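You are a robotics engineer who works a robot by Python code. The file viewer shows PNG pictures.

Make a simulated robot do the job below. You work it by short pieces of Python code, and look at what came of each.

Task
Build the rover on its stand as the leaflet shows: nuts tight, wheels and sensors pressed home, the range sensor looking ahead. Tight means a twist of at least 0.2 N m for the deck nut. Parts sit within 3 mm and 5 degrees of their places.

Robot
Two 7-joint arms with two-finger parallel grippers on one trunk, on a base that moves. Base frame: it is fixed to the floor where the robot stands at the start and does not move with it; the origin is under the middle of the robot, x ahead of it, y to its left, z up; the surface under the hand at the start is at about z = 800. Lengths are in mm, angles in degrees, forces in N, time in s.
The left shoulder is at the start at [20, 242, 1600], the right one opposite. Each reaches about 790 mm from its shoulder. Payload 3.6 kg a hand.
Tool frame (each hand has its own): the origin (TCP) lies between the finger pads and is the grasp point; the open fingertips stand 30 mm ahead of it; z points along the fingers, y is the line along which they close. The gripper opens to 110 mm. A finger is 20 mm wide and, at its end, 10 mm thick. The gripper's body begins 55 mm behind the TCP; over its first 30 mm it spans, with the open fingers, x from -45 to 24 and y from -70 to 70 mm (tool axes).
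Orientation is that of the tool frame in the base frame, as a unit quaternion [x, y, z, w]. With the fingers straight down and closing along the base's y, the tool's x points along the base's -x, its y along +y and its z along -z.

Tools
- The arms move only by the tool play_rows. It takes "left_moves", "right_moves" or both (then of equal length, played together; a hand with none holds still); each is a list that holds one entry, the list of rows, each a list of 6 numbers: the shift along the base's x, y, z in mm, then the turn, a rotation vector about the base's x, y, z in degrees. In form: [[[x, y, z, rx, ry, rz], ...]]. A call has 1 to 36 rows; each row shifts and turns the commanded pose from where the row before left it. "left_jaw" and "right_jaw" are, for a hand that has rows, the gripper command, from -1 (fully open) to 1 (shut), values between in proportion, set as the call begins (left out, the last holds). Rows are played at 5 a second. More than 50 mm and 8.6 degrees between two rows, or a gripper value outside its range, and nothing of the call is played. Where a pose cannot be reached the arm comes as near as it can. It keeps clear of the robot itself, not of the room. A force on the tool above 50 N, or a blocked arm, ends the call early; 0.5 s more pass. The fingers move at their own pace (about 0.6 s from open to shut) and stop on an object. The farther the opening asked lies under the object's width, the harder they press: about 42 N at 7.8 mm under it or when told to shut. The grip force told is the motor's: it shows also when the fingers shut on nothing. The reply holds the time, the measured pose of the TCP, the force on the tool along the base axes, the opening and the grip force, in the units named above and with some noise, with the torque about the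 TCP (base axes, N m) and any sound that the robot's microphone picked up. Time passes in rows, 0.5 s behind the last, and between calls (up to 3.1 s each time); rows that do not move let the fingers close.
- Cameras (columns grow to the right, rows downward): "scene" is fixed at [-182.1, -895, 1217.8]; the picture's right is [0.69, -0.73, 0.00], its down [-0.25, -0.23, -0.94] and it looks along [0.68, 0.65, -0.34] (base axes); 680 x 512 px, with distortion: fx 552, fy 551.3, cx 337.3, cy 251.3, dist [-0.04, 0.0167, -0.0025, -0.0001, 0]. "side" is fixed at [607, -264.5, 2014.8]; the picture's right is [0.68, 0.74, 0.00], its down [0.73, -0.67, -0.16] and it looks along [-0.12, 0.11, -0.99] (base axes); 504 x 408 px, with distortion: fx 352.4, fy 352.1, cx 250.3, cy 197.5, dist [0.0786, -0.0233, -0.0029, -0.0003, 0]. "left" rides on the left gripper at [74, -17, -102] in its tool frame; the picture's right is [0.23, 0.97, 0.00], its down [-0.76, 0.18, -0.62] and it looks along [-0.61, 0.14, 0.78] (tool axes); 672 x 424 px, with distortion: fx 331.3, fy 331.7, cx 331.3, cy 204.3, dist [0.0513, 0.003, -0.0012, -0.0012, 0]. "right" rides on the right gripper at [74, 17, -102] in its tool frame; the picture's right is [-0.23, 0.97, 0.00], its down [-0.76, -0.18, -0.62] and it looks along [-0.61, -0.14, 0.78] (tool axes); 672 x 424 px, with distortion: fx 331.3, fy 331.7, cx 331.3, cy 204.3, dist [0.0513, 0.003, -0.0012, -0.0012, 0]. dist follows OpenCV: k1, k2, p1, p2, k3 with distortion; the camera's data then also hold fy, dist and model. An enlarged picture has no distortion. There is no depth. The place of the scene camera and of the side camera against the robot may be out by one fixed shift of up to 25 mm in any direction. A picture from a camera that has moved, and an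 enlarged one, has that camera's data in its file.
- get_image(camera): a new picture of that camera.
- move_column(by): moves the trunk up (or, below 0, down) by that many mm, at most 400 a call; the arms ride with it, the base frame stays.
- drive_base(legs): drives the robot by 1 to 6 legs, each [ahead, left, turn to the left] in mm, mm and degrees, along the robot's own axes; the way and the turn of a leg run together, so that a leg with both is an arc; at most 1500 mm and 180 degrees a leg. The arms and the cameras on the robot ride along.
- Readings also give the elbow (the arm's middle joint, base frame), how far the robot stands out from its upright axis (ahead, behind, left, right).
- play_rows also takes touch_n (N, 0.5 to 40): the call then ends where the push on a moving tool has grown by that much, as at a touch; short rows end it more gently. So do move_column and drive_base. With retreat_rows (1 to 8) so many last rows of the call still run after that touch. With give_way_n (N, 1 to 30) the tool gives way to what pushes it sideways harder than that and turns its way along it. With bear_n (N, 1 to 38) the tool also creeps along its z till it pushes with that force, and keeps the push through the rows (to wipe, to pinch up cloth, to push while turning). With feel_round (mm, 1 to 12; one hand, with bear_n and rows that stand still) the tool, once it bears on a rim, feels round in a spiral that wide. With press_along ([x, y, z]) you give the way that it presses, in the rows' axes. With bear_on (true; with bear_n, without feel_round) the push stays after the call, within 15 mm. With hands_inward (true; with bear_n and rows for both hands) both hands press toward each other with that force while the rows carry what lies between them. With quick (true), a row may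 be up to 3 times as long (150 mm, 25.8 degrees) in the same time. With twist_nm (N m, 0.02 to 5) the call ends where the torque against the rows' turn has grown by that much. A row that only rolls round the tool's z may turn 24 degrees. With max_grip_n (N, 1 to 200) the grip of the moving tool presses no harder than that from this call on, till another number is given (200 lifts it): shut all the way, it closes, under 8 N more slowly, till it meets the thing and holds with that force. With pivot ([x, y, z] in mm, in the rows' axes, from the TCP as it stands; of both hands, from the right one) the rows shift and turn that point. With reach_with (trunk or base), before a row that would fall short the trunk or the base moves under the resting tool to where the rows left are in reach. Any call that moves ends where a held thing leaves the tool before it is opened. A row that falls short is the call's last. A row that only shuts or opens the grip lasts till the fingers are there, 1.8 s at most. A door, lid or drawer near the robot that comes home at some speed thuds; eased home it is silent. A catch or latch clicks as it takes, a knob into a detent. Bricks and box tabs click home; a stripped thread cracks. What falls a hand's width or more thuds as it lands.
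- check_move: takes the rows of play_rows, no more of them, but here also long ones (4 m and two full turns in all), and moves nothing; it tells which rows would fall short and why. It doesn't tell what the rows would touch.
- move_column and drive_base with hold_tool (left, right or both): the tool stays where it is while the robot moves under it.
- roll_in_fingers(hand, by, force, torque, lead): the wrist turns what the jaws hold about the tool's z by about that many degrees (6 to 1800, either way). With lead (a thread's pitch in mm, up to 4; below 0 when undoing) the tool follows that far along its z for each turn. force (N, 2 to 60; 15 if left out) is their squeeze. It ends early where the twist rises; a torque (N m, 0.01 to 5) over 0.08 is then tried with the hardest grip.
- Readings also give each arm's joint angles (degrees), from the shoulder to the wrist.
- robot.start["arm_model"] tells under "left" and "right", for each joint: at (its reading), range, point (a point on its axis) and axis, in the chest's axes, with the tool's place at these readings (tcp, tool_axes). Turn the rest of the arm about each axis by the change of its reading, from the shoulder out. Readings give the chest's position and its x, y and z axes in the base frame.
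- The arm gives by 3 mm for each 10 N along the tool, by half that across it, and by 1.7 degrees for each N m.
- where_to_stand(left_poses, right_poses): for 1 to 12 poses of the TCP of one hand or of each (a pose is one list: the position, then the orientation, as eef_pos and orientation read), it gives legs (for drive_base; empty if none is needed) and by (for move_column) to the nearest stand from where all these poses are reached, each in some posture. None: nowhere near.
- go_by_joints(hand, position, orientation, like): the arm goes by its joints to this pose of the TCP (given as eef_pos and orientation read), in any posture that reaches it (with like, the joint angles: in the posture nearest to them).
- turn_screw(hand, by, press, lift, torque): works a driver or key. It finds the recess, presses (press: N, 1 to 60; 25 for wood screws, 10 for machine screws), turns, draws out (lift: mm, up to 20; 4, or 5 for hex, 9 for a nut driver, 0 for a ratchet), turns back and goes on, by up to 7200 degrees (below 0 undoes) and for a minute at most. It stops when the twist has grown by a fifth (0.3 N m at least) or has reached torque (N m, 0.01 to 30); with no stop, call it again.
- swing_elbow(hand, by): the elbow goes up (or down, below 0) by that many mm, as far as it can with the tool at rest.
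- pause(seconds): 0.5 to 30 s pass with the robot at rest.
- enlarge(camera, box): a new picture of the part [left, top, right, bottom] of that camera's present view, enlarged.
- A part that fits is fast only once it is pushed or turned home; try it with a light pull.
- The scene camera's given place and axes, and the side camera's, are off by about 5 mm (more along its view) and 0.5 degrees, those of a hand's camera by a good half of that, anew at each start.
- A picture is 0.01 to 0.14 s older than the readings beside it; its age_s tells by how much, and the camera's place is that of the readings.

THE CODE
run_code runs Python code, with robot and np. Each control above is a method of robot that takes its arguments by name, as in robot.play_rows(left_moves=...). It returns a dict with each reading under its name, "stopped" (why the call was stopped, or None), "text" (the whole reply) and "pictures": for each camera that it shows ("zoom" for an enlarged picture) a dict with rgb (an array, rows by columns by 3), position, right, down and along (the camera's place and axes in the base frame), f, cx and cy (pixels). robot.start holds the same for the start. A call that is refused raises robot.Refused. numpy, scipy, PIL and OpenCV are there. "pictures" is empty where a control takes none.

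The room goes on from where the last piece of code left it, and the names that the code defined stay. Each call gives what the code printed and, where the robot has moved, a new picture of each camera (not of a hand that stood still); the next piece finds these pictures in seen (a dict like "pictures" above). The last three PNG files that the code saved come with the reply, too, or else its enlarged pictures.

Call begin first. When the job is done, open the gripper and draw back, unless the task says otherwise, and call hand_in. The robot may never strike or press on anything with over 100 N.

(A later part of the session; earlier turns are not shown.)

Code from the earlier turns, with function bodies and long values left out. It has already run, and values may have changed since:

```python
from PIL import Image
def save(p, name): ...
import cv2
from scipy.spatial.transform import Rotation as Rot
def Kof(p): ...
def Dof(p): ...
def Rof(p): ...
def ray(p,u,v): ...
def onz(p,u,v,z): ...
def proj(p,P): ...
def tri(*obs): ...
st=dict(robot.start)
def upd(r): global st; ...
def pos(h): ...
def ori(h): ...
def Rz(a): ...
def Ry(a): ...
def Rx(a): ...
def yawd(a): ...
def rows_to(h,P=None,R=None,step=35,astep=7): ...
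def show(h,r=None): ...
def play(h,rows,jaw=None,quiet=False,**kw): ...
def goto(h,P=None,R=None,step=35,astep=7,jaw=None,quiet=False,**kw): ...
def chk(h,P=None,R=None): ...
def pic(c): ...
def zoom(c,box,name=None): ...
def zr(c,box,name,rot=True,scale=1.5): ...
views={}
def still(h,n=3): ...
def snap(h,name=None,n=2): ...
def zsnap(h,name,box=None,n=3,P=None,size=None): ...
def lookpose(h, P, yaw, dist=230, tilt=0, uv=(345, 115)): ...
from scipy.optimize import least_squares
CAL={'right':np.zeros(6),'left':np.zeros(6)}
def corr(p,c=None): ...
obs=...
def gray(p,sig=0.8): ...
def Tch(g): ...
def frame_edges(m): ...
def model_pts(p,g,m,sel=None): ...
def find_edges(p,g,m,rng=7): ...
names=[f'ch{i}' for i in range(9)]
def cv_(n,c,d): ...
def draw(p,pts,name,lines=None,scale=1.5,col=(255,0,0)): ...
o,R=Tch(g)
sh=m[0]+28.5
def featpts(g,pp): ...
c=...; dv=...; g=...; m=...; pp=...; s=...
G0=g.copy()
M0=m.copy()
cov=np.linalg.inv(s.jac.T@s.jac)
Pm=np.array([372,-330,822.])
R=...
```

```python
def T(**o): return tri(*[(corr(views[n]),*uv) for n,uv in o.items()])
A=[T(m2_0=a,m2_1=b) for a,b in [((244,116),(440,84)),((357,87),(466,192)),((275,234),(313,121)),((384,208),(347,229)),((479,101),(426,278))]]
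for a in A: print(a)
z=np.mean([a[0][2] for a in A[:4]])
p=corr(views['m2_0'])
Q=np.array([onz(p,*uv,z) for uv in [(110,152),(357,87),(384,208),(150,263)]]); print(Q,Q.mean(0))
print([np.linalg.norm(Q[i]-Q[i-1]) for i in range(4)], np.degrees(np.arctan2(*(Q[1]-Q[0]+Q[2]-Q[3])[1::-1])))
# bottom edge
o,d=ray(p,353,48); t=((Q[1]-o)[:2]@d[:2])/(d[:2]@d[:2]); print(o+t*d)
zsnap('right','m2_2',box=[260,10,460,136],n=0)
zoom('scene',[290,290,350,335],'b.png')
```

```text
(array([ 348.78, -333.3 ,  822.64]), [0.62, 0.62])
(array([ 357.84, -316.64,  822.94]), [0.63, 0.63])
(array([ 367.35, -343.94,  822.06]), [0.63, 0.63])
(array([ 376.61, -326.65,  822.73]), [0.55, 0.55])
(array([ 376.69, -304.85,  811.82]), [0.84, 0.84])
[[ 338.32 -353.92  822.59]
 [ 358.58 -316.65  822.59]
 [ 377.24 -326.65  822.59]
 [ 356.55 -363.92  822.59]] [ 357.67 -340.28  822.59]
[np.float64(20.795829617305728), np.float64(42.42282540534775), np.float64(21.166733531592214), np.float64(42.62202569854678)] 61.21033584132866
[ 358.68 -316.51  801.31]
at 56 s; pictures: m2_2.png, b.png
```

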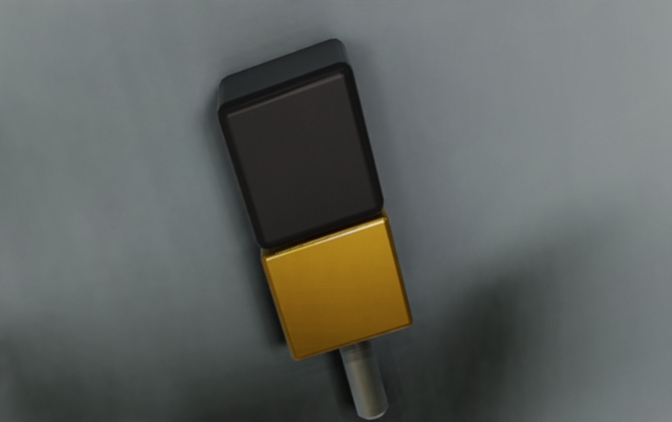

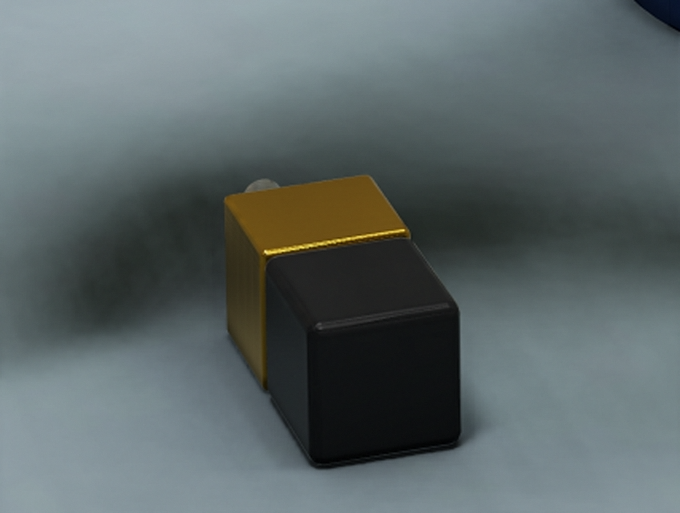

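```python
def jw(w): return float(np.clip(1-2*w/110,-1,1))
def fine(h,P,R,tol=0.25,atol=0.15,it=4,quiet=False,**kw):
    for k in range(it):
        if np.linalg.norm(pos(h)-P)<tol and (R*ori(h).inv()).magnitude()<np.radians(atol): break
        rows=rows_to(h,P,R); 
        if len(rows)>34: r=goto(h,P,R,quiet=True,**kw)
        else: r=play(h,rows+[[0]*6]*2,quiet=True,**kw)
        if r['stopped'] or 'out of reach' in r['text']:
            show(h,r); return r
    if not quiet: show(h)
def down(h,d,touch=4,step=4,dirv=(0,0,-1),**kw):
    n=int(np.ceil(d/step)); v=np.array(dirv,float)*d/n
    return play(h,[list(v)+[0,0,0]]*n,touch_n=touch,**kw)
Rm=yawd(61.2)
play('right',[[0]*6],jaw=jw(50),quiet=True)
fine('right',np.array([357.7,-340.3,865]),Rm)
fine('right',np.array([357.7,-340.3,838]),Rm)
r=down('right',12,touch=3,step=1)
```

```text
right t 59.9 pos [ 358.4 -342.4  863.6] ypr [60.93 -0.2  -0.12] F [0.1, -0.1, 0.4] T [0.03, -0.04, 0.0] w 49.8 g 0.1 stop: None
right t 63.1 pos [ 357.4 -341.   838.8] ypr [61.34  0.16 -0.04] F [0.3, -0.3, -0.6] T [-0.01, 0.0, -0.02] w 49.8 g 0.1 stop: None
right t 65.7 pos [ 356.9 -339.9  829.9] ypr [61.44  0.1   0.06] F [-0.4, 0.2, 0.5] T [0.02, -0.03, 0.02] w 49.8 g 0.0 stop: stopped in row 11 (right hand): the force on the tool changed by as much as was asked; the commanded pose now lies on the row's line, as far along as the tool got
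   | right joints allow a turn about the tool's z of: [150.0, -190.0]
   | stopped in row 11 (right hand): the force on the tool changed by as much as was asked; the commanded pose now lies on the row's line, as far along as the tool got
at 66 s; pictures: scene, right, side
```

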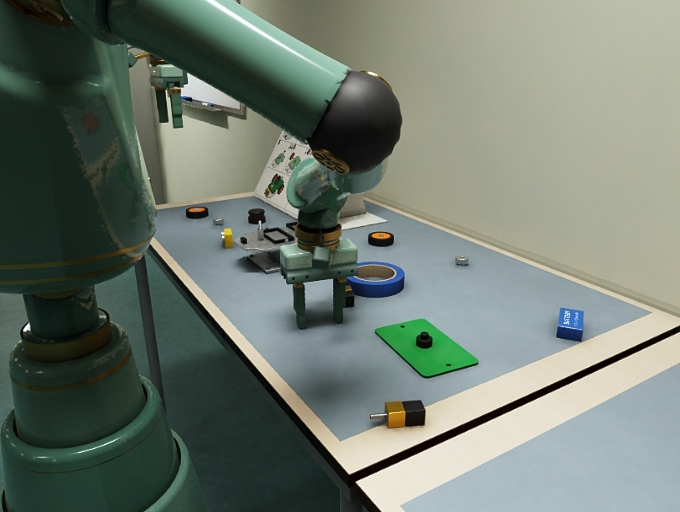

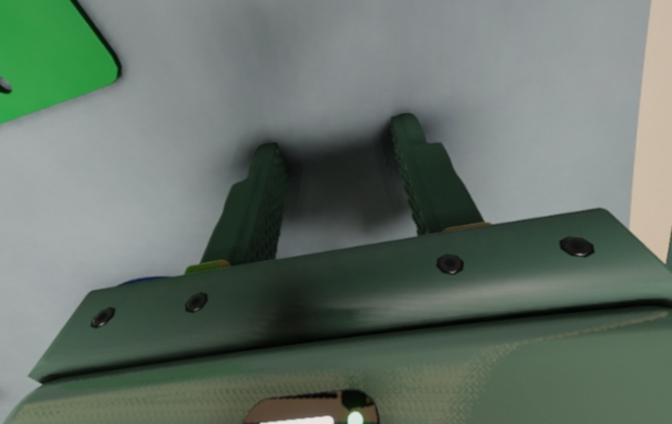

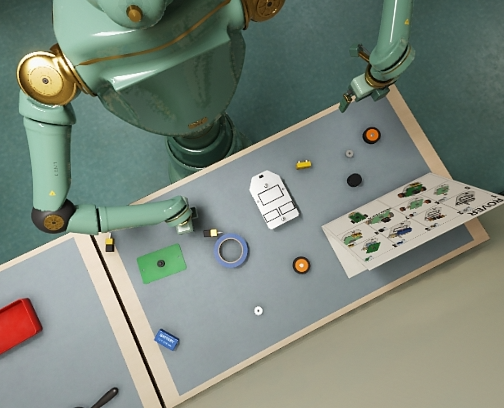

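```python
print(r['text'])
LOG=[]
_upd=upd
def upd(r):
    _upd(r); LOG.append(r)
    if len(LOG)>60: LOG[-61]={k:v for k,v in LOG[-61].items() if k!='pictures'}
    for l in r['text'].split('\n'):
        if 'sound' in l.lower() or 'heard' in l.lower(): print('   SOUND',l)
    return r
zoom('side',[170,195,260,268],'a.png')
play('right',[[0,0,10,0,0,0]]*12)
P0=pos('right'); tgt=P0+[-17,-3,-38]
for k in range(4):
    rows=rows_to('right',tgt,Rm); print(len(rows),np.array(rows[0]))
    play('right',rows+[[0]*6]*2,quiet=True); print(st['t'],pos('right')-tgt,st['right_joint angles'])
for k in range(3):
    still('right',1); print(st['t'],pos('right')-tgt)
```

```text
t: 65.7
left_eef_pos: [479.7, 259.1, 1080.9]
left_orientation: [0.138, 0.99, 0.0, 0.0]
left_contact_force: [0.0, 0.3, 0.6]
left_wrist_torque: [-0.01, 0.03, 0.02]
left_grip_width: 109.9
left_grasp_force: 0.0
left_joint angles: [18.1, 104.9, -29.8, 125.1, 117.3, -82.4, 52.6]
left_elbow: [268.2, 430.9, 1369.2]
right_eef_pos: [356.9, -339.9, 829.9]
right_orientation: [-0.511, 0.86, 0.0, -0.001]
right_contact_force: [-0.4, 0.2, 0.5]
right_wrist_torque: [0.02, -0.03, 0.02]
right_grip_width: 49.8
right_grasp_force: 0.0
right_joint angles: [59.5, 38.0, -100.2, 102.3, 77.2, -79.9, 19.4]
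right_elbow: [199.7, -547.8, 1145.2]
right joints allow a turn about the tool's z of: [150.0, -190.0]
trunk travel left (down, up): [-413.0, 350.0]
robot x, y, heading: [61.4, -82.9, -16.1]
stands out: [412.0, 322.0, 618.0, 479.0]
chest position: [88.2, -87.2, 1299.8]
chest axes: [[0.9585, -0.2775, -0.0656], [0.2781, 0.9606, -0.0001], [0.063, -0.0181, 0.9978]]
stopped in row 11 (right hand): the force on the tool changed by as much as was asked; the commanded pose now lies on the row's line, as far along as the tool got
right t 68.5 pos [ 357.4 -341.2  949.5] ypr [61.34  0.    0.  ] F [-0.3, -0.2, 0.4] T [0.02, -0.01, 0.0] w 49.8 g 0.1 stop: None
   | right joints allow a turn about the tool's z of: [140.0, -200.0]
2 [ -8.5   -1.5  -19.     0.     0.    -0.07]
69.4 [-1.2  0.3  1.9] [67.9, 44.6, -99.4, 118.1, 86.6, -90.1, 28.5]
1 [ 1.2  -0.3  -1.9   0.06 -0.1   0.37]
70.1 [ 0.9  0.1 -0.9] [67.8, 44.4, -99.4, 117.6, 86.6, -89.9, 27.7]
1 [-0.9  -0.1   0.9   0.06 -0.1  -0.14]
70.8 [ 0.   1.1 -0.1] [67.7, 45.0, -99.3, 118.2, 86.0, -89.5, 27.6]
1 [ 0.   -1.1   0.1  -0.43  0.28 -0.14]
71.5 [ 0.6 -1.5  0.2] [67.9, 44.9, -99.4, 118.0, 86.7, -89.9, 27.5]
71.8 [ 0.6 -1.4  0.2]
72.1 [ 0.5 -1.4  0.2]
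72.4 [ 0.6 -1.4  0.2]
at 72 s; pictures: scene, right, side, a.png
```

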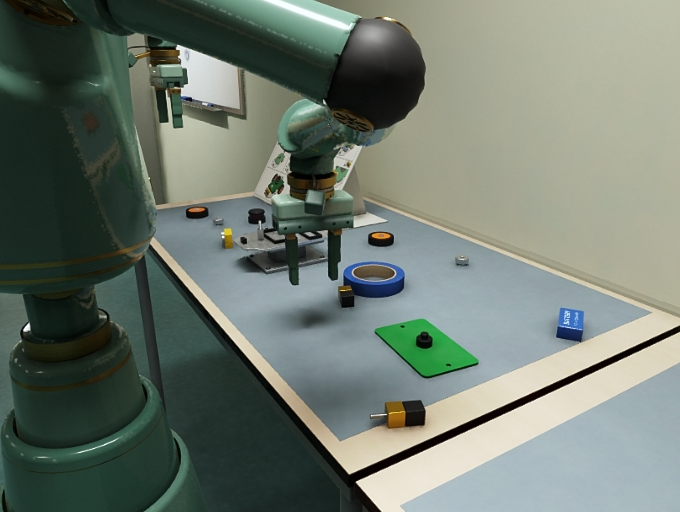

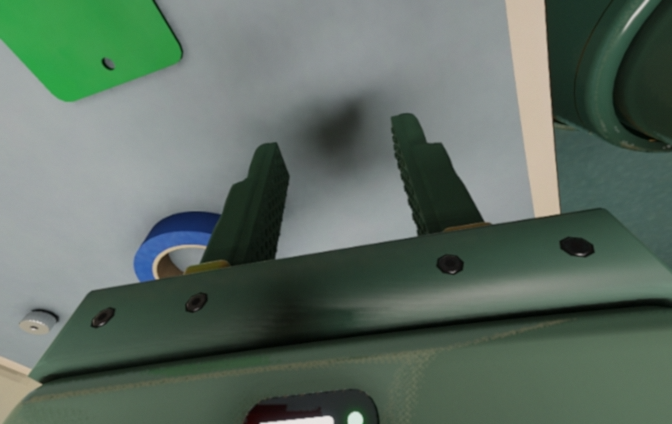

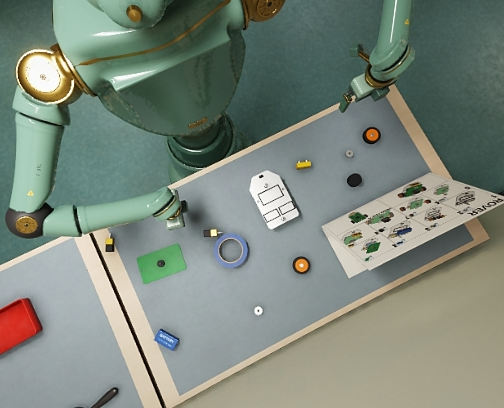

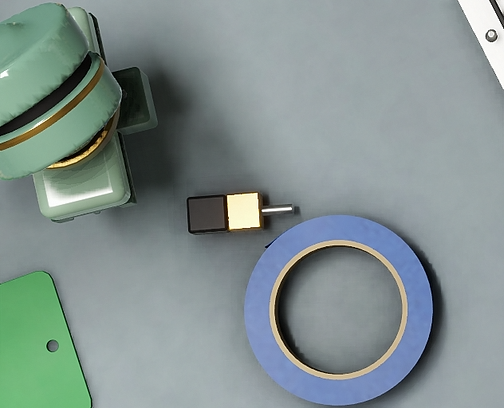

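```python
Pm=np.array([447,-326,820.])
P,R=lookpose('right',Pm,50,185,0,uv=(345,130)); print(P)
goto('right',P,R,jaw=jw(80),quiet=True); p=zsnap('right','m2_3',P=Pm,size=200); show('right')
```

```text
[ 447.52 -334.53  884.34]
right t 74.3 pos [ 444.8 -332.6  882.7] ypr [49.65  0.2  -0.16] F [-0.4, -0.3, -0.4] T [-0.01, 0.02, 0.0] w 79.9 g 0.1 stop: None
at 74 s; pictures: scene, right, side, m2_3.png
```

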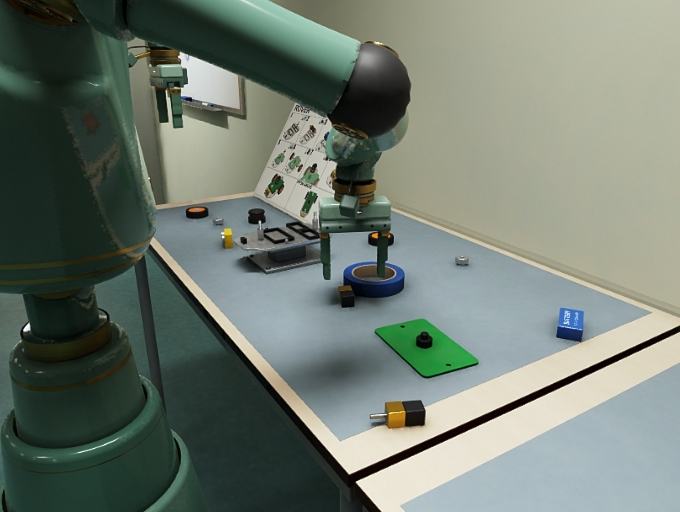

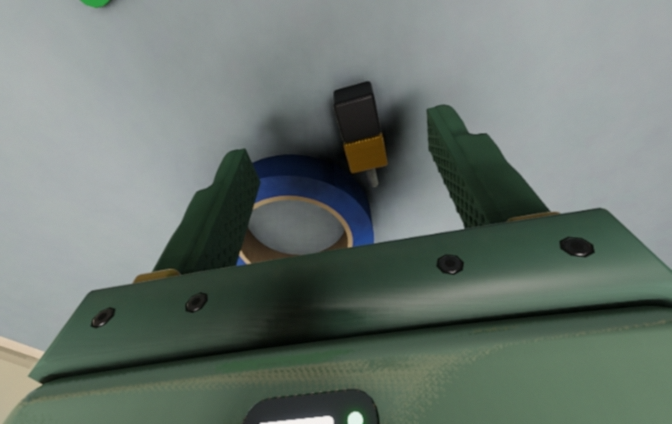

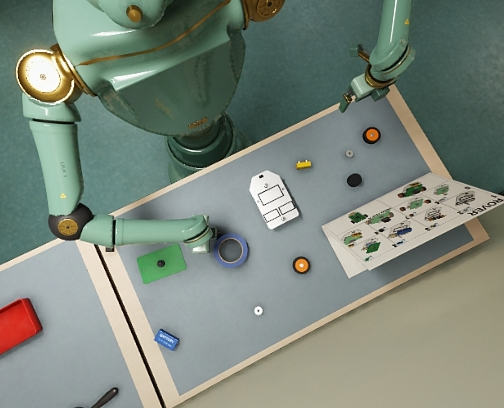

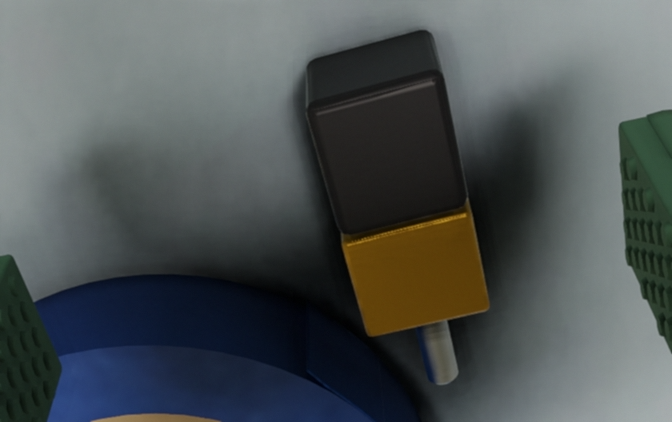

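```python
def rect(name,uvs,z):
    p=corr(views[name]); Q=np.array([onz(p,*uv,z) for uv in uvs])
    d=Q[1]-Q[0]+Q[2]-Q[3]; e=Q[3]-Q[0]+Q[2]-Q[1]
    a1=np.degrees(np.arctan2(d[1],d[0])); a2=np.degrees(np.arctan2(e[1],e[0]))
    print('centre',Q.mean(0),'sides',np.array([np.linalg.norm(Q[i]-Q[i-1]) for i in range(4)]),'yaw',round(a1,2),round(a2,2)); return Q.mean(0),a1,Q
Cm,am,Q=rect('m2_3',[(306,105),(368,337),(490,310),(444,70)],821.5)
p=corr(views['m2_3']); Rm=yawd(am)
for uv in [(60,290),(170,273),(270,290),(350,335),(400,385)]: print(Rm.inv().apply(onz(p,*uv,800)-Cm))
```

```text
centre [ 443.9 -318.   821.5] sides [21.36 43.37 21.6  43.26] yaw 51.27 141.23
[ -9.81 -68.14  21.5 ]
[-11.68 -46.35  21.5 ]
[-20.12 -28.9   21.5 ]
[-34.02 -16.34  21.5 ]
[-48.42  -9.22  21.5 ]
at 74 s; pictures: none, as the robot has not moved
```

```python
goto('right',[Cm[0],Cm[1],865],Rm,step=10,jaw=jw(38),quiet=True); still('right',2)
goto('right',[Cm[0],Cm[1],840],Rm,step=5,touch_n=4); p=zsnap('right','g1',box=[240,60,440,186])
```

```text
right t 77.4 pos [ 443.6 -319.3  840.2] ypr [51.18  0.    0.  ] F [-0.1, 0.0, 0.9] T [0.06, -0.03, -0.01] w 37.7 g 0.2 stop: None
   | right joints allow a turn about the tool's z of: [150.0, -190.0]
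at 78 s; pictures: scene, right, side, g1.png
```

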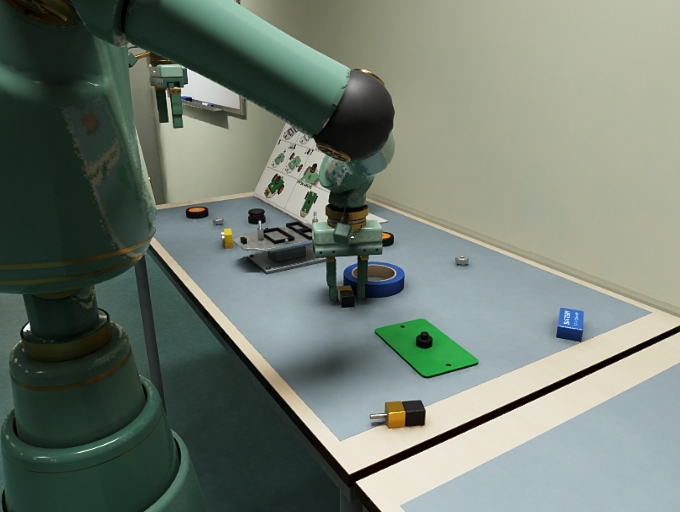

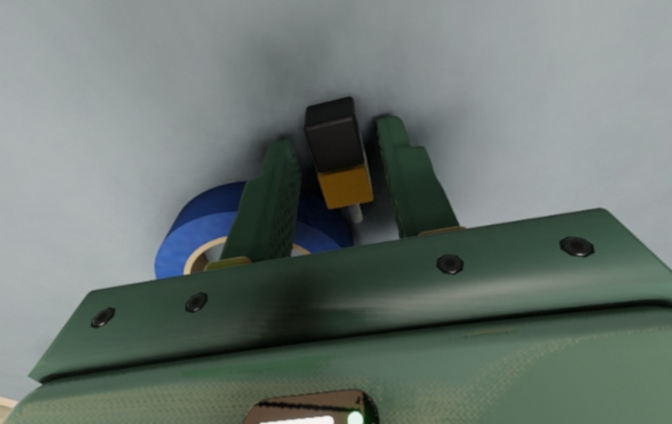

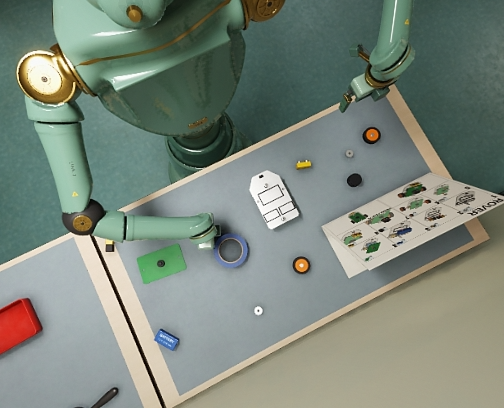

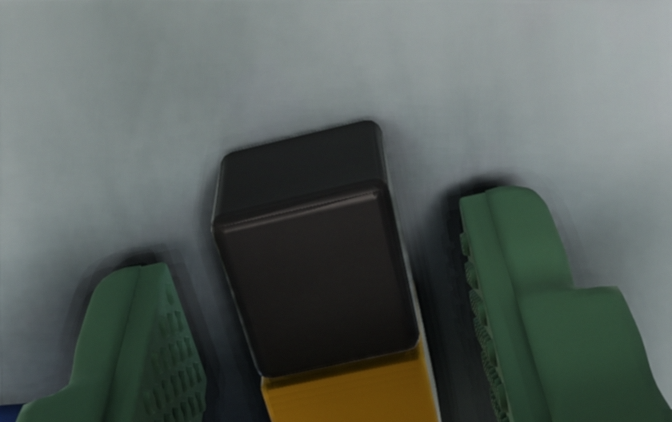

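```python
play('right',[[0]*6]*6,jaw=1,max_grip_n=30)
zg=pos('right')[2]
p=zsnap('right','g2',box=[230,80,450,219],n=0)
goto('right',pos('right')+[0,0,110],step=20,quiet=True)
def chp(u,v,w,g=None):
    o,R=Tch(G0 if g is None else g); return o+R@np.array([u,v,w],float)
Rc=yawd(G0[3]+90)
goto('right',chp(33.8,27.8,100),Rc,step=25,quiet=True)
goto('right',chp(33.8,27.8,62),Rc,step=10,quiet=True)
p=zsnap('right','g3',box=[180,0,520,215]); show('right')
```

```text
right t 80.5 pos [ 445.2 -318.1  839.7] ypr [51.18 -0.2   0.41] F [-0.7, -0.4, 2.2] T [0.03, 0.03, 0.03] w 21.7 g 25.0 stop: None
   | right joints allow a turn about the tool's z of: [150.0, -190.0]
right t 86.7 pos [554.2 -80.  948.5] ypr [73.99  0.21 -0.27] F [-0.6, 0.4, -1.1] T [-0.01, -0.03, 0.0] w 21.7 g 24.6 stop: None
at 87 s; pictures: scene, right, side, g2.png, g3.png
```

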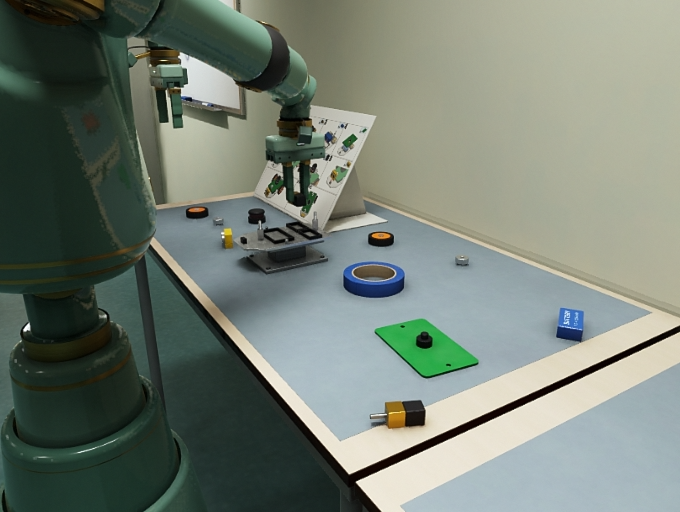

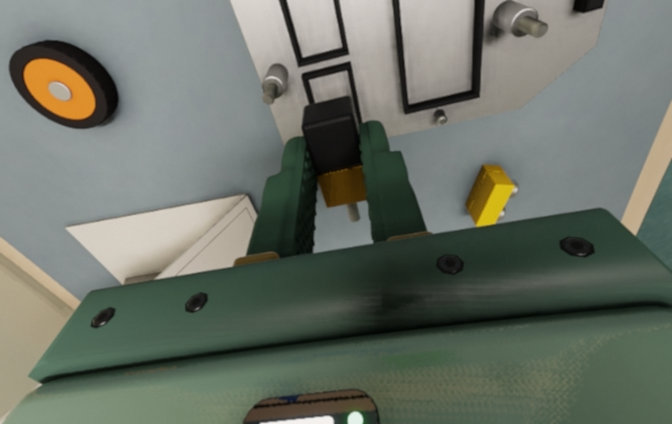

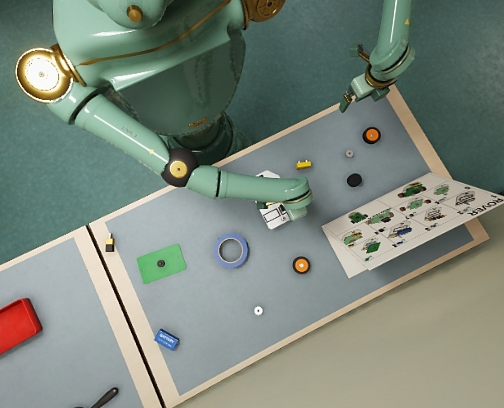

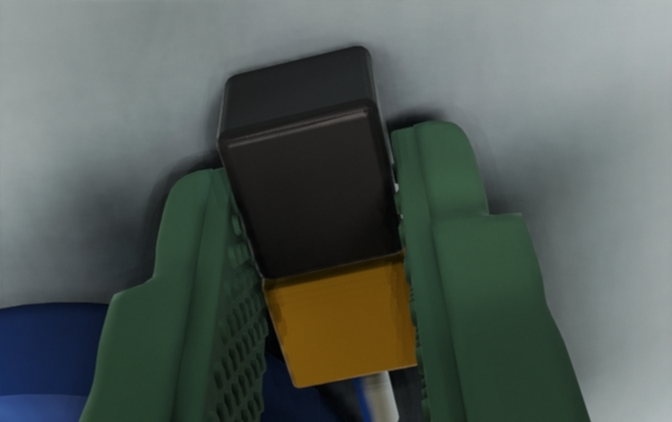

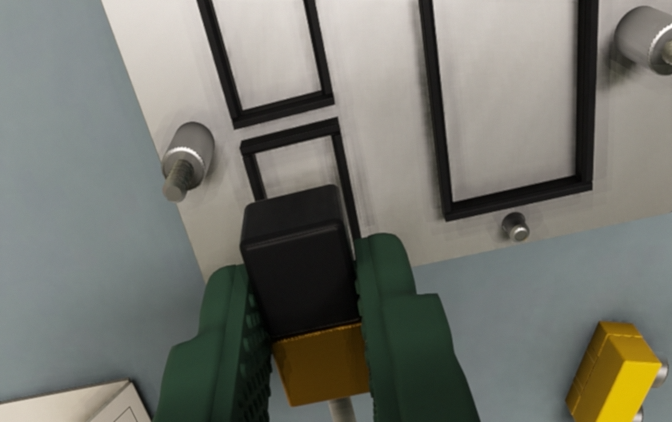

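```python
print(chp(33.8,27.8,100),chp(33.8,27.8,62))
for r in LOG[-5:]:
    print(r['t'],r['right_eef_pos'],r['right_joint angles'],r['right_elbow'],r['stopped'])
    print([l for l in r['text'].split('\n') if not l.startswith(('t:','left_','right_','trunk travel','robot x','stands out','chest '))])
```

```text
[557.94 -74.8  953.81] [557.94 -74.8  915.81]
80.5 [445.2, -318.1, 839.7] [62.7, 25.7, -95.6, 83.6, 86.6, -81.8, 20.3] [249.8, -499.9, 1146.1] None
["right joints allow a turn about the tool's z of: [150.0, -190.0]"]
82.1 [444.0, -319.0, 949.3] [74.5, 31.2, -94.0, 98.8, 99.9, -94.3, 31.0] [254.5, -530.7, 1204.6] None
["right joints allow a turn about the tool's z of: [140.0, -200.0]"]
84.8 [554.8, -78.6, 953.4] [73.4, -23.7, -89.1, 34.1, 100.3, -95.6, -1.8] [328.1, -251.4, 1204.6] None
['right hand out of reach, approached as far as the arm can: row 11 (row 11: joint 2 at its end (1 is at the shoulder); short by 7.0 mm and 1.0 degrees)', "right joints allow a turn about the tool's z of: [170.0, -170.0]"]
86.0 [554.2, -80.2, 948.4] [72.9, -23.4, -89.2, 34.3, 99.8, -95.1, -2.0] [328.7, -251.5, 1200.8] None
['right hand out of reach, approached as far as the arm can: row 1 (row 1: joint 2 at its end (1 is at the shoulder); short by 5.0 mm and 0.0 degrees)', "right joints allow a turn about the tool's z of: [170.0, -170.0]"]
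86.7 [554.2, -80.0, 948.5] [72.9, -23.4, -89.2, 34.3, 99.8, -95.1, -2.0] [328.7, -251.5, 1200.8] None
["right joints allow a turn about the tool's z of: [170.0, -170.0]"]
at 87 s; pictures: none, as the robot has not moved
```

```python
def play(h,rows,jaw=None,quiet=False,**kw):
    a={h+'_moves':[[list(map(float,x)) for x in rows]]}
    if jaw is not None: a[h+'_jaw']=float(jaw)
    r=upd(robot.play_rows(**a,**kw))
    if not quiet or r['stopped'] or 'out of reach' in r['text']: show(h,r)
    return r
def bad(r): return bool(r['stopped']) or 'out of reach' in r['text']
class Halt(Exception): pass
def mv(h,P=None,R=None,step=25,astep=7,jaw=None,**kw):
    r=goto(h,P,R,step=step,astep=astep,jaw=jaw,quiet=True,**kw)
    if bad(r): raise Halt('move fell short')
    return r
def base(r):
    print('base',st['robot x, y, heading'],'chest',st['chest position'],'stop',r['stopped']); show('right',r); show('left')
r=upd(robot.drive_base(legs=[[0,160,0]],hold_tool='right')); base(r)
print(st['right_joint angles'])
mv('right',chp(33.8,27.8,70),Rc,step=10)
p=zsnap('right','g3',box=[180,0,520,215]); show('right')
```

```text
base [111.2, 69.4, -16.0] chest [132.0, 64.1, 1298.8] stop None
right t 90.5 pos [553.5 -80.8 949.8] ypr [73.99  0.21 -0.27] F [-0.4, 0.8, -0.3] T [-0.01, -0.04, 0.03] w 21.7 g 24.9 stop: None
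left t 90.5 pos [ 524.8  411.3 1080.8] ypr [-15.87   0.     0.  ] F [-0.9, -0.2, 0.1] T [0.0, -0.02, 0.0] w 109.9 g 0.2 stop: None
[73.7, 11.5, -90.6, 78.1, 101.1, -98.0, 8.0]
right t 92.2 pos [558.4 -74.7 923.9] ypr [73.9  -0.07  0.09] F [0.4, -0.4, -1.2] T [-0.02, 0.0, 0.02] w 21.7 g 25.2 stop: None
at 92 s; pictures: scene, right, left, side, g3.png
```

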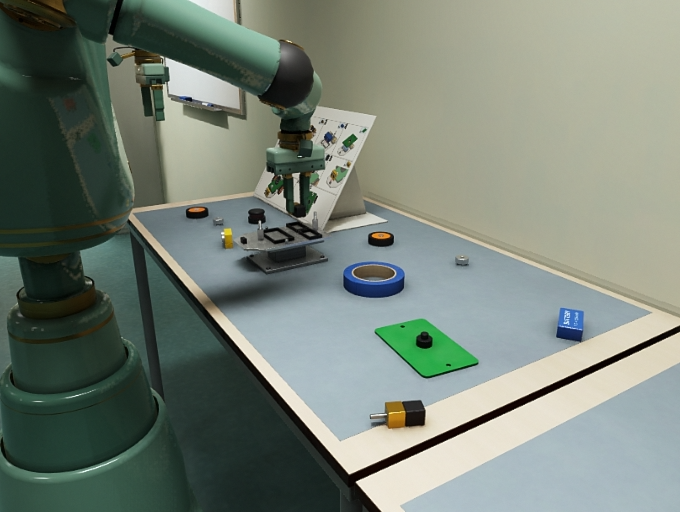

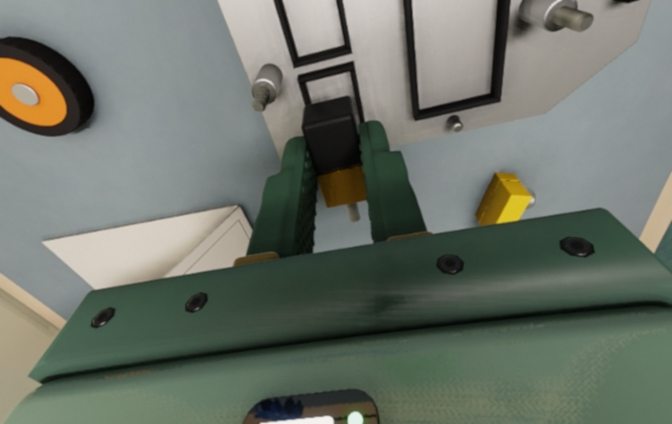

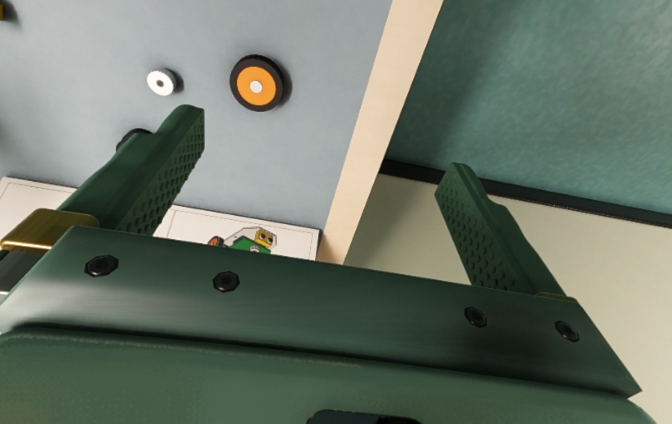

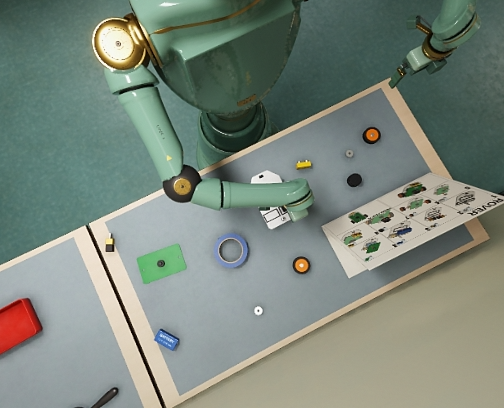

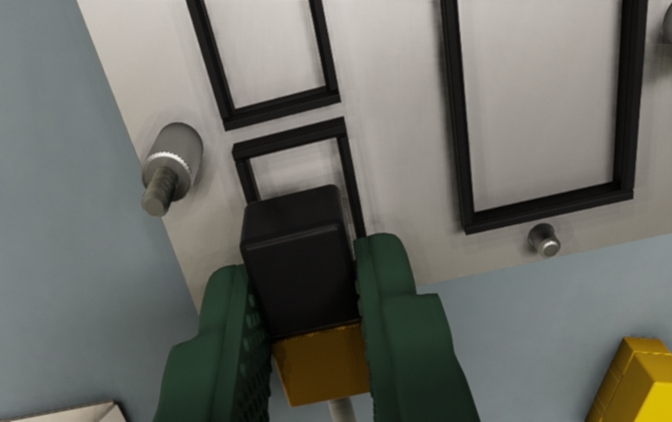

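```python
def toolpose(p):
    # tool pose with precise axes, derived from camera data
    return p['tcp'],p['R']
def boxpts(lo,hi):
    return np.array([[x,y,z] for x in (lo[0],hi[0]) for y in (lo[1],hi[1]) for z in (lo[2],hi[2])],float)
def boxlines(B): return [B[[a,b]] for a,b in [(0,1),(2,3),(4,5),(6,7),(0,2),(1,3),(4,6),(5,7),(0,4),(1,5),(2,6),(3,7)]]
def t2w(p,X): return p['tcp']+p['R'].apply(X)
def w2t(p,X): return p['R'].inv().apply(np.array(X)-p['tcp'])
def occl(p,held=None,w=None):
    if w is None: w=st[p['hand']+'_grip_width']
    M=np.zeros(p['rgb'].shape[:2],np.uint8)
    Bs=[boxpts((-11,s*w/2,-50),(11,s*(w/2+11),31)) for s in(1,-1)]+[boxpts((-12,s*w/2,-50),(12,s*(w/2+18),8)) for s in(1,-1)]+[boxpts((-45,-100,-70),(26,100,-54))]
    if held is not None: Bs.append(held)
    for B in Bs: cv2.fillConvexPoly(M,cv2.convexHull(proj(p,t2w(p,B)).clip(-5000,5000).astype(np.int32)),1)
    return cv2.dilate(M,np.ones((11,11),np.uint8))
def fitch(name,held=None,g0=None,m=None,zs=1.0,skip=(),plot=True,extra=None):
    p=corr(views[name]); g=(G0 if g0 is None else g0).copy(); m=M0 if m is None else m; M=occl(p,held)
    for rng in (9,5,3):
        sel,idx,uv,nn=find_edges(p,g,m,rng)
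        ok=np.array([M[int(v),int(u)]==0 and (i//56) not in skip for (u,v),i in zip(uv,idx)]); idx,uv,nn=idx[ok],uv[ok],nn[ok]
        def res(x):
            P,_=model_pts(p,x,m,sel); return np.r_[((proj(p,P[idx])-uv)*nn).sum(1),(x[2]-G0[2])/zs*3,(x[3]-G0[3])/0.3]
        s=least_squares(res,g,loss='soft_l1'); g=s.x
    print('chassis',g,'d',g-G0,'n',len(idx),'rms',np.sqrt(np.mean(s.fun**2)).round(2))
    if plot: draw(p,model_pts(p,g,m)[0][idx],name+'o.png',lines=(boxlines(t2w(p,held)) if held is not None else [])+(extra or []))
    return g
p=corr(views['g2'])
print(w2t(p,[onz(p,*uv,822) for uv in [(215,137),(381,96),(292,389),(420,366),(262,280),(408,251)]]))
print(w2t(p,[onz(p,*uv,800) for uv in [(221,75),(370,41)]]))
HB=boxpts((-22,-11,17.7),(22,11,39.7))
g=fitch('g3',HB)
draw(p,None,'a.png',lines=boxlines(t2w(p,HB)))
```

```text
[[ 22.5  -11.04  17.54]
 [ 22.99  10.74  17.7 ]
 [-20.43 -11.47  17.69]
 [-20.57   8.48  17.83]
 [ -0.02 -10.81  17.62]
 [ -0.1   10.17  17.77]]
[[ 22.06 -12.02  39.54]
 [ 21.97  10.09  39.7 ]]
chassis [517.39 -91.21 853.99 -15.77] d [-0.46  1.12  0.18  0.05] n 80 rms 0.45
at 92 s; pictures: g3o.png, a.png
```

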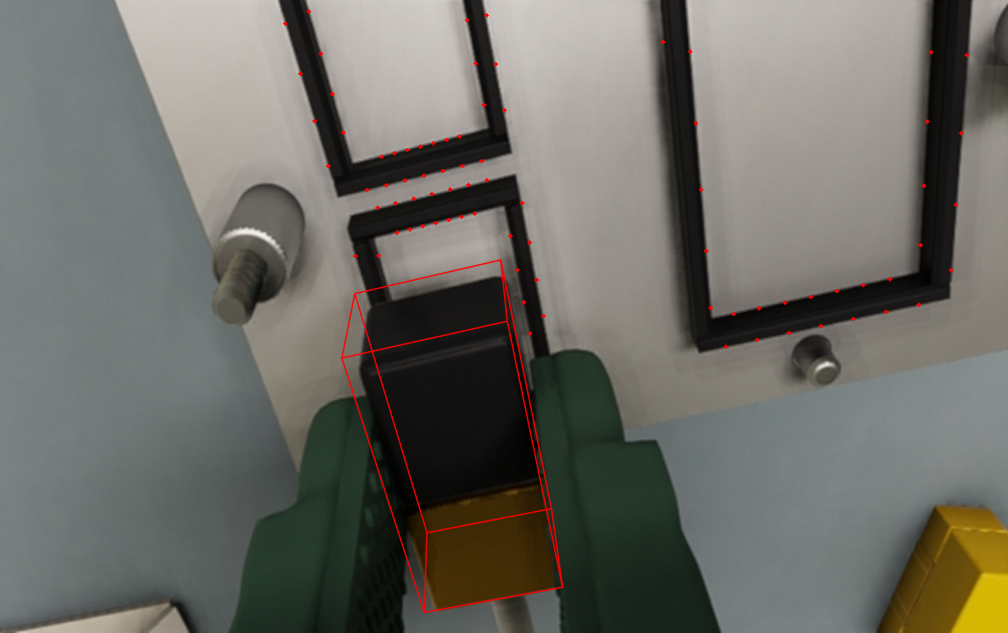

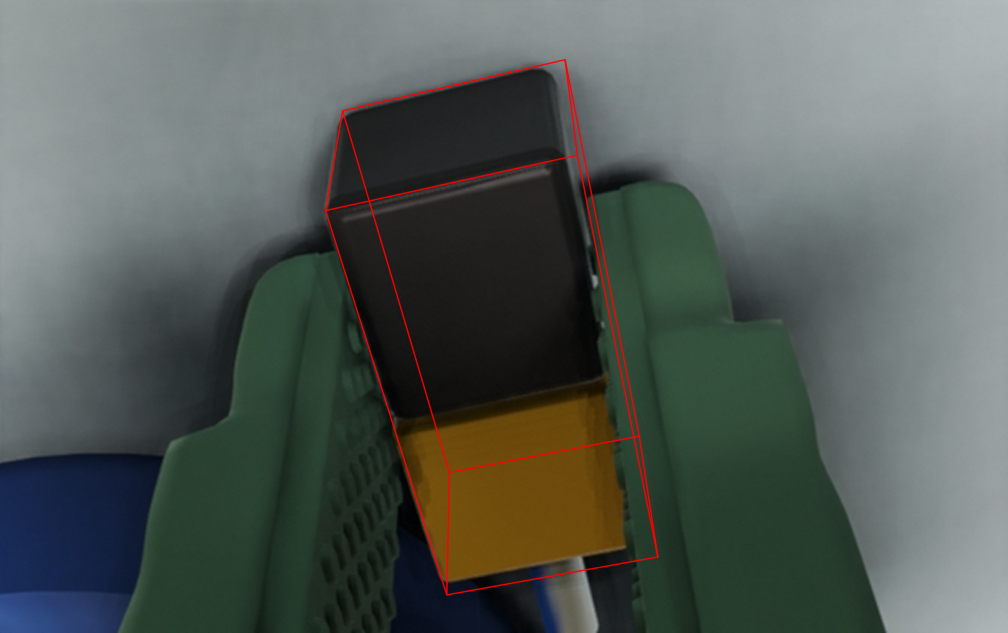

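```python
for n,p in views.items():
    print(n,w2t(p,p['position']),Rot.from_matrix(p['R'].as_matrix().T@Rof(p)).as_rotvec(degrees=True),p.get('age_s'))
print(LOG[-1]['pictures']['right']['position'],views['g3']['position'],pic('right')['position'])
still('right',2); show('right'); print(pic('right')['position'])
```

```text
c0 [  71.54   15.94 -101.66] [-27.49 -34.6   98.82] 0.031
ch0 [  72.57   16.08 -101.4 ] [-27.29 -34.4   98.77] 0.053
ch1 [  74.07   16.03 -101.94] [-27.52 -34.39  98.74] 0.034
ch2 [  74.43   18.38 -102.06] [-27.26 -34.44  98.75] 0.046
ch3 [  74.09   18.73 -101.47] [-27.47 -34.75  98.82] 0.03
ch4 [  75.18   18.14 -102.33] [-27.32 -34.55  98.69] 0.043
ch5 [  74.19   16.46 -101.45] [-27.53 -34.68  98.62] 0.025
ch6 [  73.47   16.22 -102.36] [-27.4  -34.47  98.73] 0.039
ch7 [  73.88   16.49 -101.81] [-27.45 -34.63  98.7 ] 0.048
ch8 [  73.73   17.49 -101.33] [-27.35 -34.43  98.66] 0.024
m2_0 [  73.44   17.36 -101.56] [-27.47 -34.58  98.7 ] 0.04
m2_1 [  73.63   16.73 -102.51] [-27.4  -34.33  98.78] 0.054
m2_2 [  73.63   16.73 -102.51] [-27.4  -34.33  98.78] 0.054
m2_3 [  75.19   15.65 -103.18] [-27.24 -34.31  98.8 ] 0.024
g1 [  74.51   17.34 -101.57] [-27.59 -34.67  98.7 ] 0.039
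g2 [  76.05   16.41 -101.85] [-27.37 -34.61  98.69] 0.048
g3 [  74.2    17.85 -101.86] [-27.51 -34.53  98.67] 0.027
Traceback (most recent call last):
  File "code29", line 4, in <module>
    print(LOG[-1]['pictures']['right']['position'],views['g3']['position'],pic('right')['position'])
          ~~~~~~~~~~~~~~~~~~~^^^^^^^^^
KeyError: 'right'
at 92 s; pictures: none, as the robot has not moved
```

```python
def camtool(h):
    s=1 if h=='right' else -1
    M=np.array([[-0.228*s,0.9737,0],[-0.762,-0.1784*s,-0.6224],[-0.6061,-0.1419*s,0.7826]]).T
    U,_,V=np.linalg.svd(M); return np.array([74,17.*s,-102]),U@V
print(Rot.from_matrix(camtool('right')[1]).as_rotvec(degrees=True))
def settool(p):
    c,M=camtool(p['hand']); R=Rot.from_matrix(Rof(p)@M.T); p['tcp_read']=p.get('tcp_read',p['tcp']); p['R']=R; p['tcp']=np.array(p['position'])-R.apply(c); return p
for p in views.values(): settool(p)
_zs=zsnap
def zsnap(h,name,box=None,n=3,P=None,size=None):
    return settool(_zs(h,name,box,n,P,size))
for n in ['g1','g2','g3']: print(views[n]['tcp'],views[n]['tcp_read'])
for k in range(3):
    play('right',[[0,0,2,0,0,0],[0,0,-2,0,0,0],[0]*6,[0]*6,[0]*6],quiet=True); p=zsnap('right','g3',box=[180,0,520,215],n=0); print(p['tcp'],p['tcp_read']); g=fitch('g3',HB,plot=False); print('   rel',g[:3]-p['tcp'])
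p=corr(views['g2'])
print(w2t(p,[onz(p,*uv,822) for uv in [(215,137),(381,96),(292,389),(420,366),(262,280),(408,251)]]))
print(w2t(p,[onz(p,*uv,800) for uv in [(221,75),(370,41)]]))
```

```text
[-27.36 -34.5   98.81]
[ 443.37 -319.28  840.3 ] [ 443.7 -319.5  840.4]
[ 444.53 -319.99  839.66] [ 445.2 -318.1  839.7]
[557.41 -74.35 923.92] [558.4 -74.7 923.9]
[558.04 -75.58 924.01] [557.7 -75.1 923.6]
chassis [517.93 -92.   853.96 -15.82] d [ 0.09  0.33  0.16 -0.  ] n 77 rms 0.41
   rel [-40.1  -16.42 -70.04]
[558.29 -76.6  922.86] [557.3 -75.8 923.5]
chassis [518.43 -93.   853.42 -15.87] d [ 0.59 -0.67 -0.39 -0.06] n 77 rms 0.44
   rel [-39.86 -16.41 -69.44]
[558.31 -76.52 923.93] [558.4 -75.9 923.6]
chassis [518.27 -92.45 853.84 -15.83] d [ 0.42 -0.12  0.04 -0.01] n 77 rms 0.43
   rel [-40.04 -15.93 -70.09]
[[ 20.64 -10.32  17.51]
 [ 21.11  11.46  17.62]
 [-22.28 -10.81  17.71]
 [-22.45   9.14  17.82]
 [ -1.88 -10.12  17.61]
 [ -1.98  10.86  17.73]]
[[ 20.24 -11.26  39.5 ]
 [ 20.11  10.85  39.63]]
at 96 s; pictures: scene, side, g3.png
```

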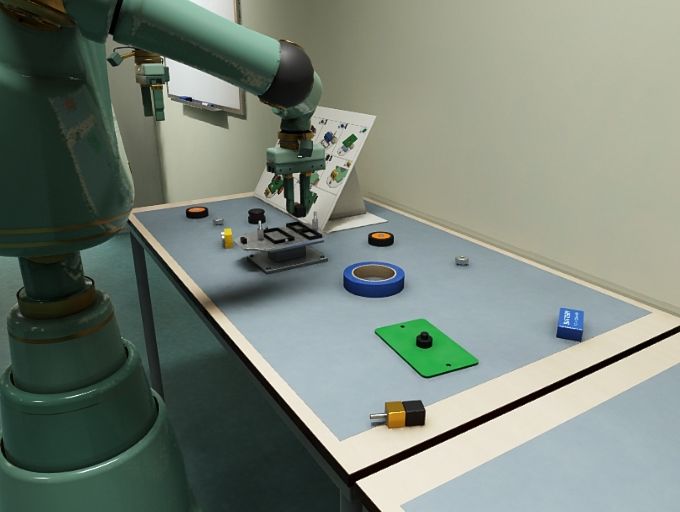

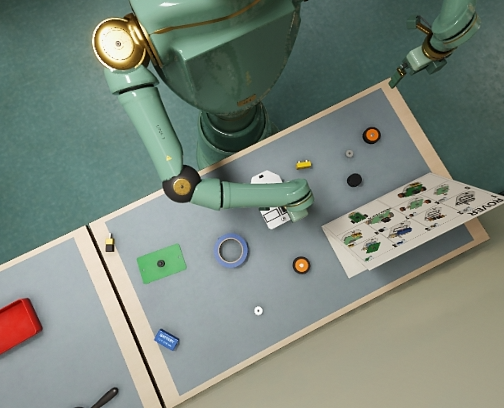

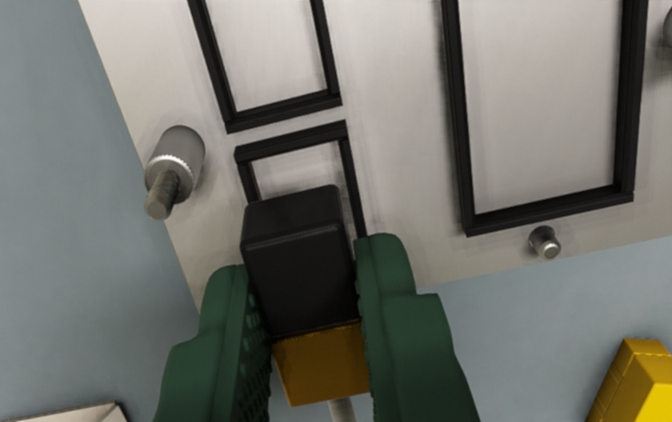

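```python
def rel(h,d,rot=(0,0,0),step=8,astep=5,tail=3,quiet=True,**kw):
    d=np.array(d,float); w=np.array(rot,float); n=int(max(1,np.ceil(np.linalg.norm(d)/step),np.ceil(np.linalg.norm(w)/astep)))
    rows=[list(np.r_[d/n,w/n])]*n+[[0]*6]*tail
    while rows:
        r=play(h,rows[:36],quiet=quiet,**kw); rows=rows[36:]
        if bad(r): break
    return r
def align(h,name,uvw,hp,held,box=[180,0,520,215],skip=(),yawoff=90,plot=True):
    p=zsnap(h,name,box=box,n=0); g=fitch(name,held,skip=skip,plot=plot)
    d=chp(*uvw,g)-t2w(p,np.array(hp,float)); w=(yawd(g[3]+yawoff)*p['R'].inv()).as_rotvec(degrees=True)
    print('to go',d,'turn',w); return d,w
HB=boxpts((-22.9,-11,17.7),(20.9,11,39.7)); hp=(-1,0,39.7)
d,w=align('right','g3',(33.81,27.82,0),hp,HB,plot=False)
rel('right',d+[0,0,10],(0,0,w[2]),step=5)
d,w=align('right','g4',(33.81,27.82,0),hp,HB)
```

```text
chassis [518.27 -92.45 853.84 -15.83] d [ 0.42 -0.12  0.04 -0.01] n 77 rms 0.43
to go [ -0.15   0.49 -30.4 ] turn [-0.24 -0.07  0.18]
chassis [518.91 -91.76 853.71 -15.91] d [ 1.06  0.58 -0.1  -0.09] n 68 rms 0.45
to go [-0.32 -0.5  -9.42] turn [-0.14 -0.07 -0.32]
at 97 s; pictures: scene, right, side, g3.png, g4.png, g4o.png
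```

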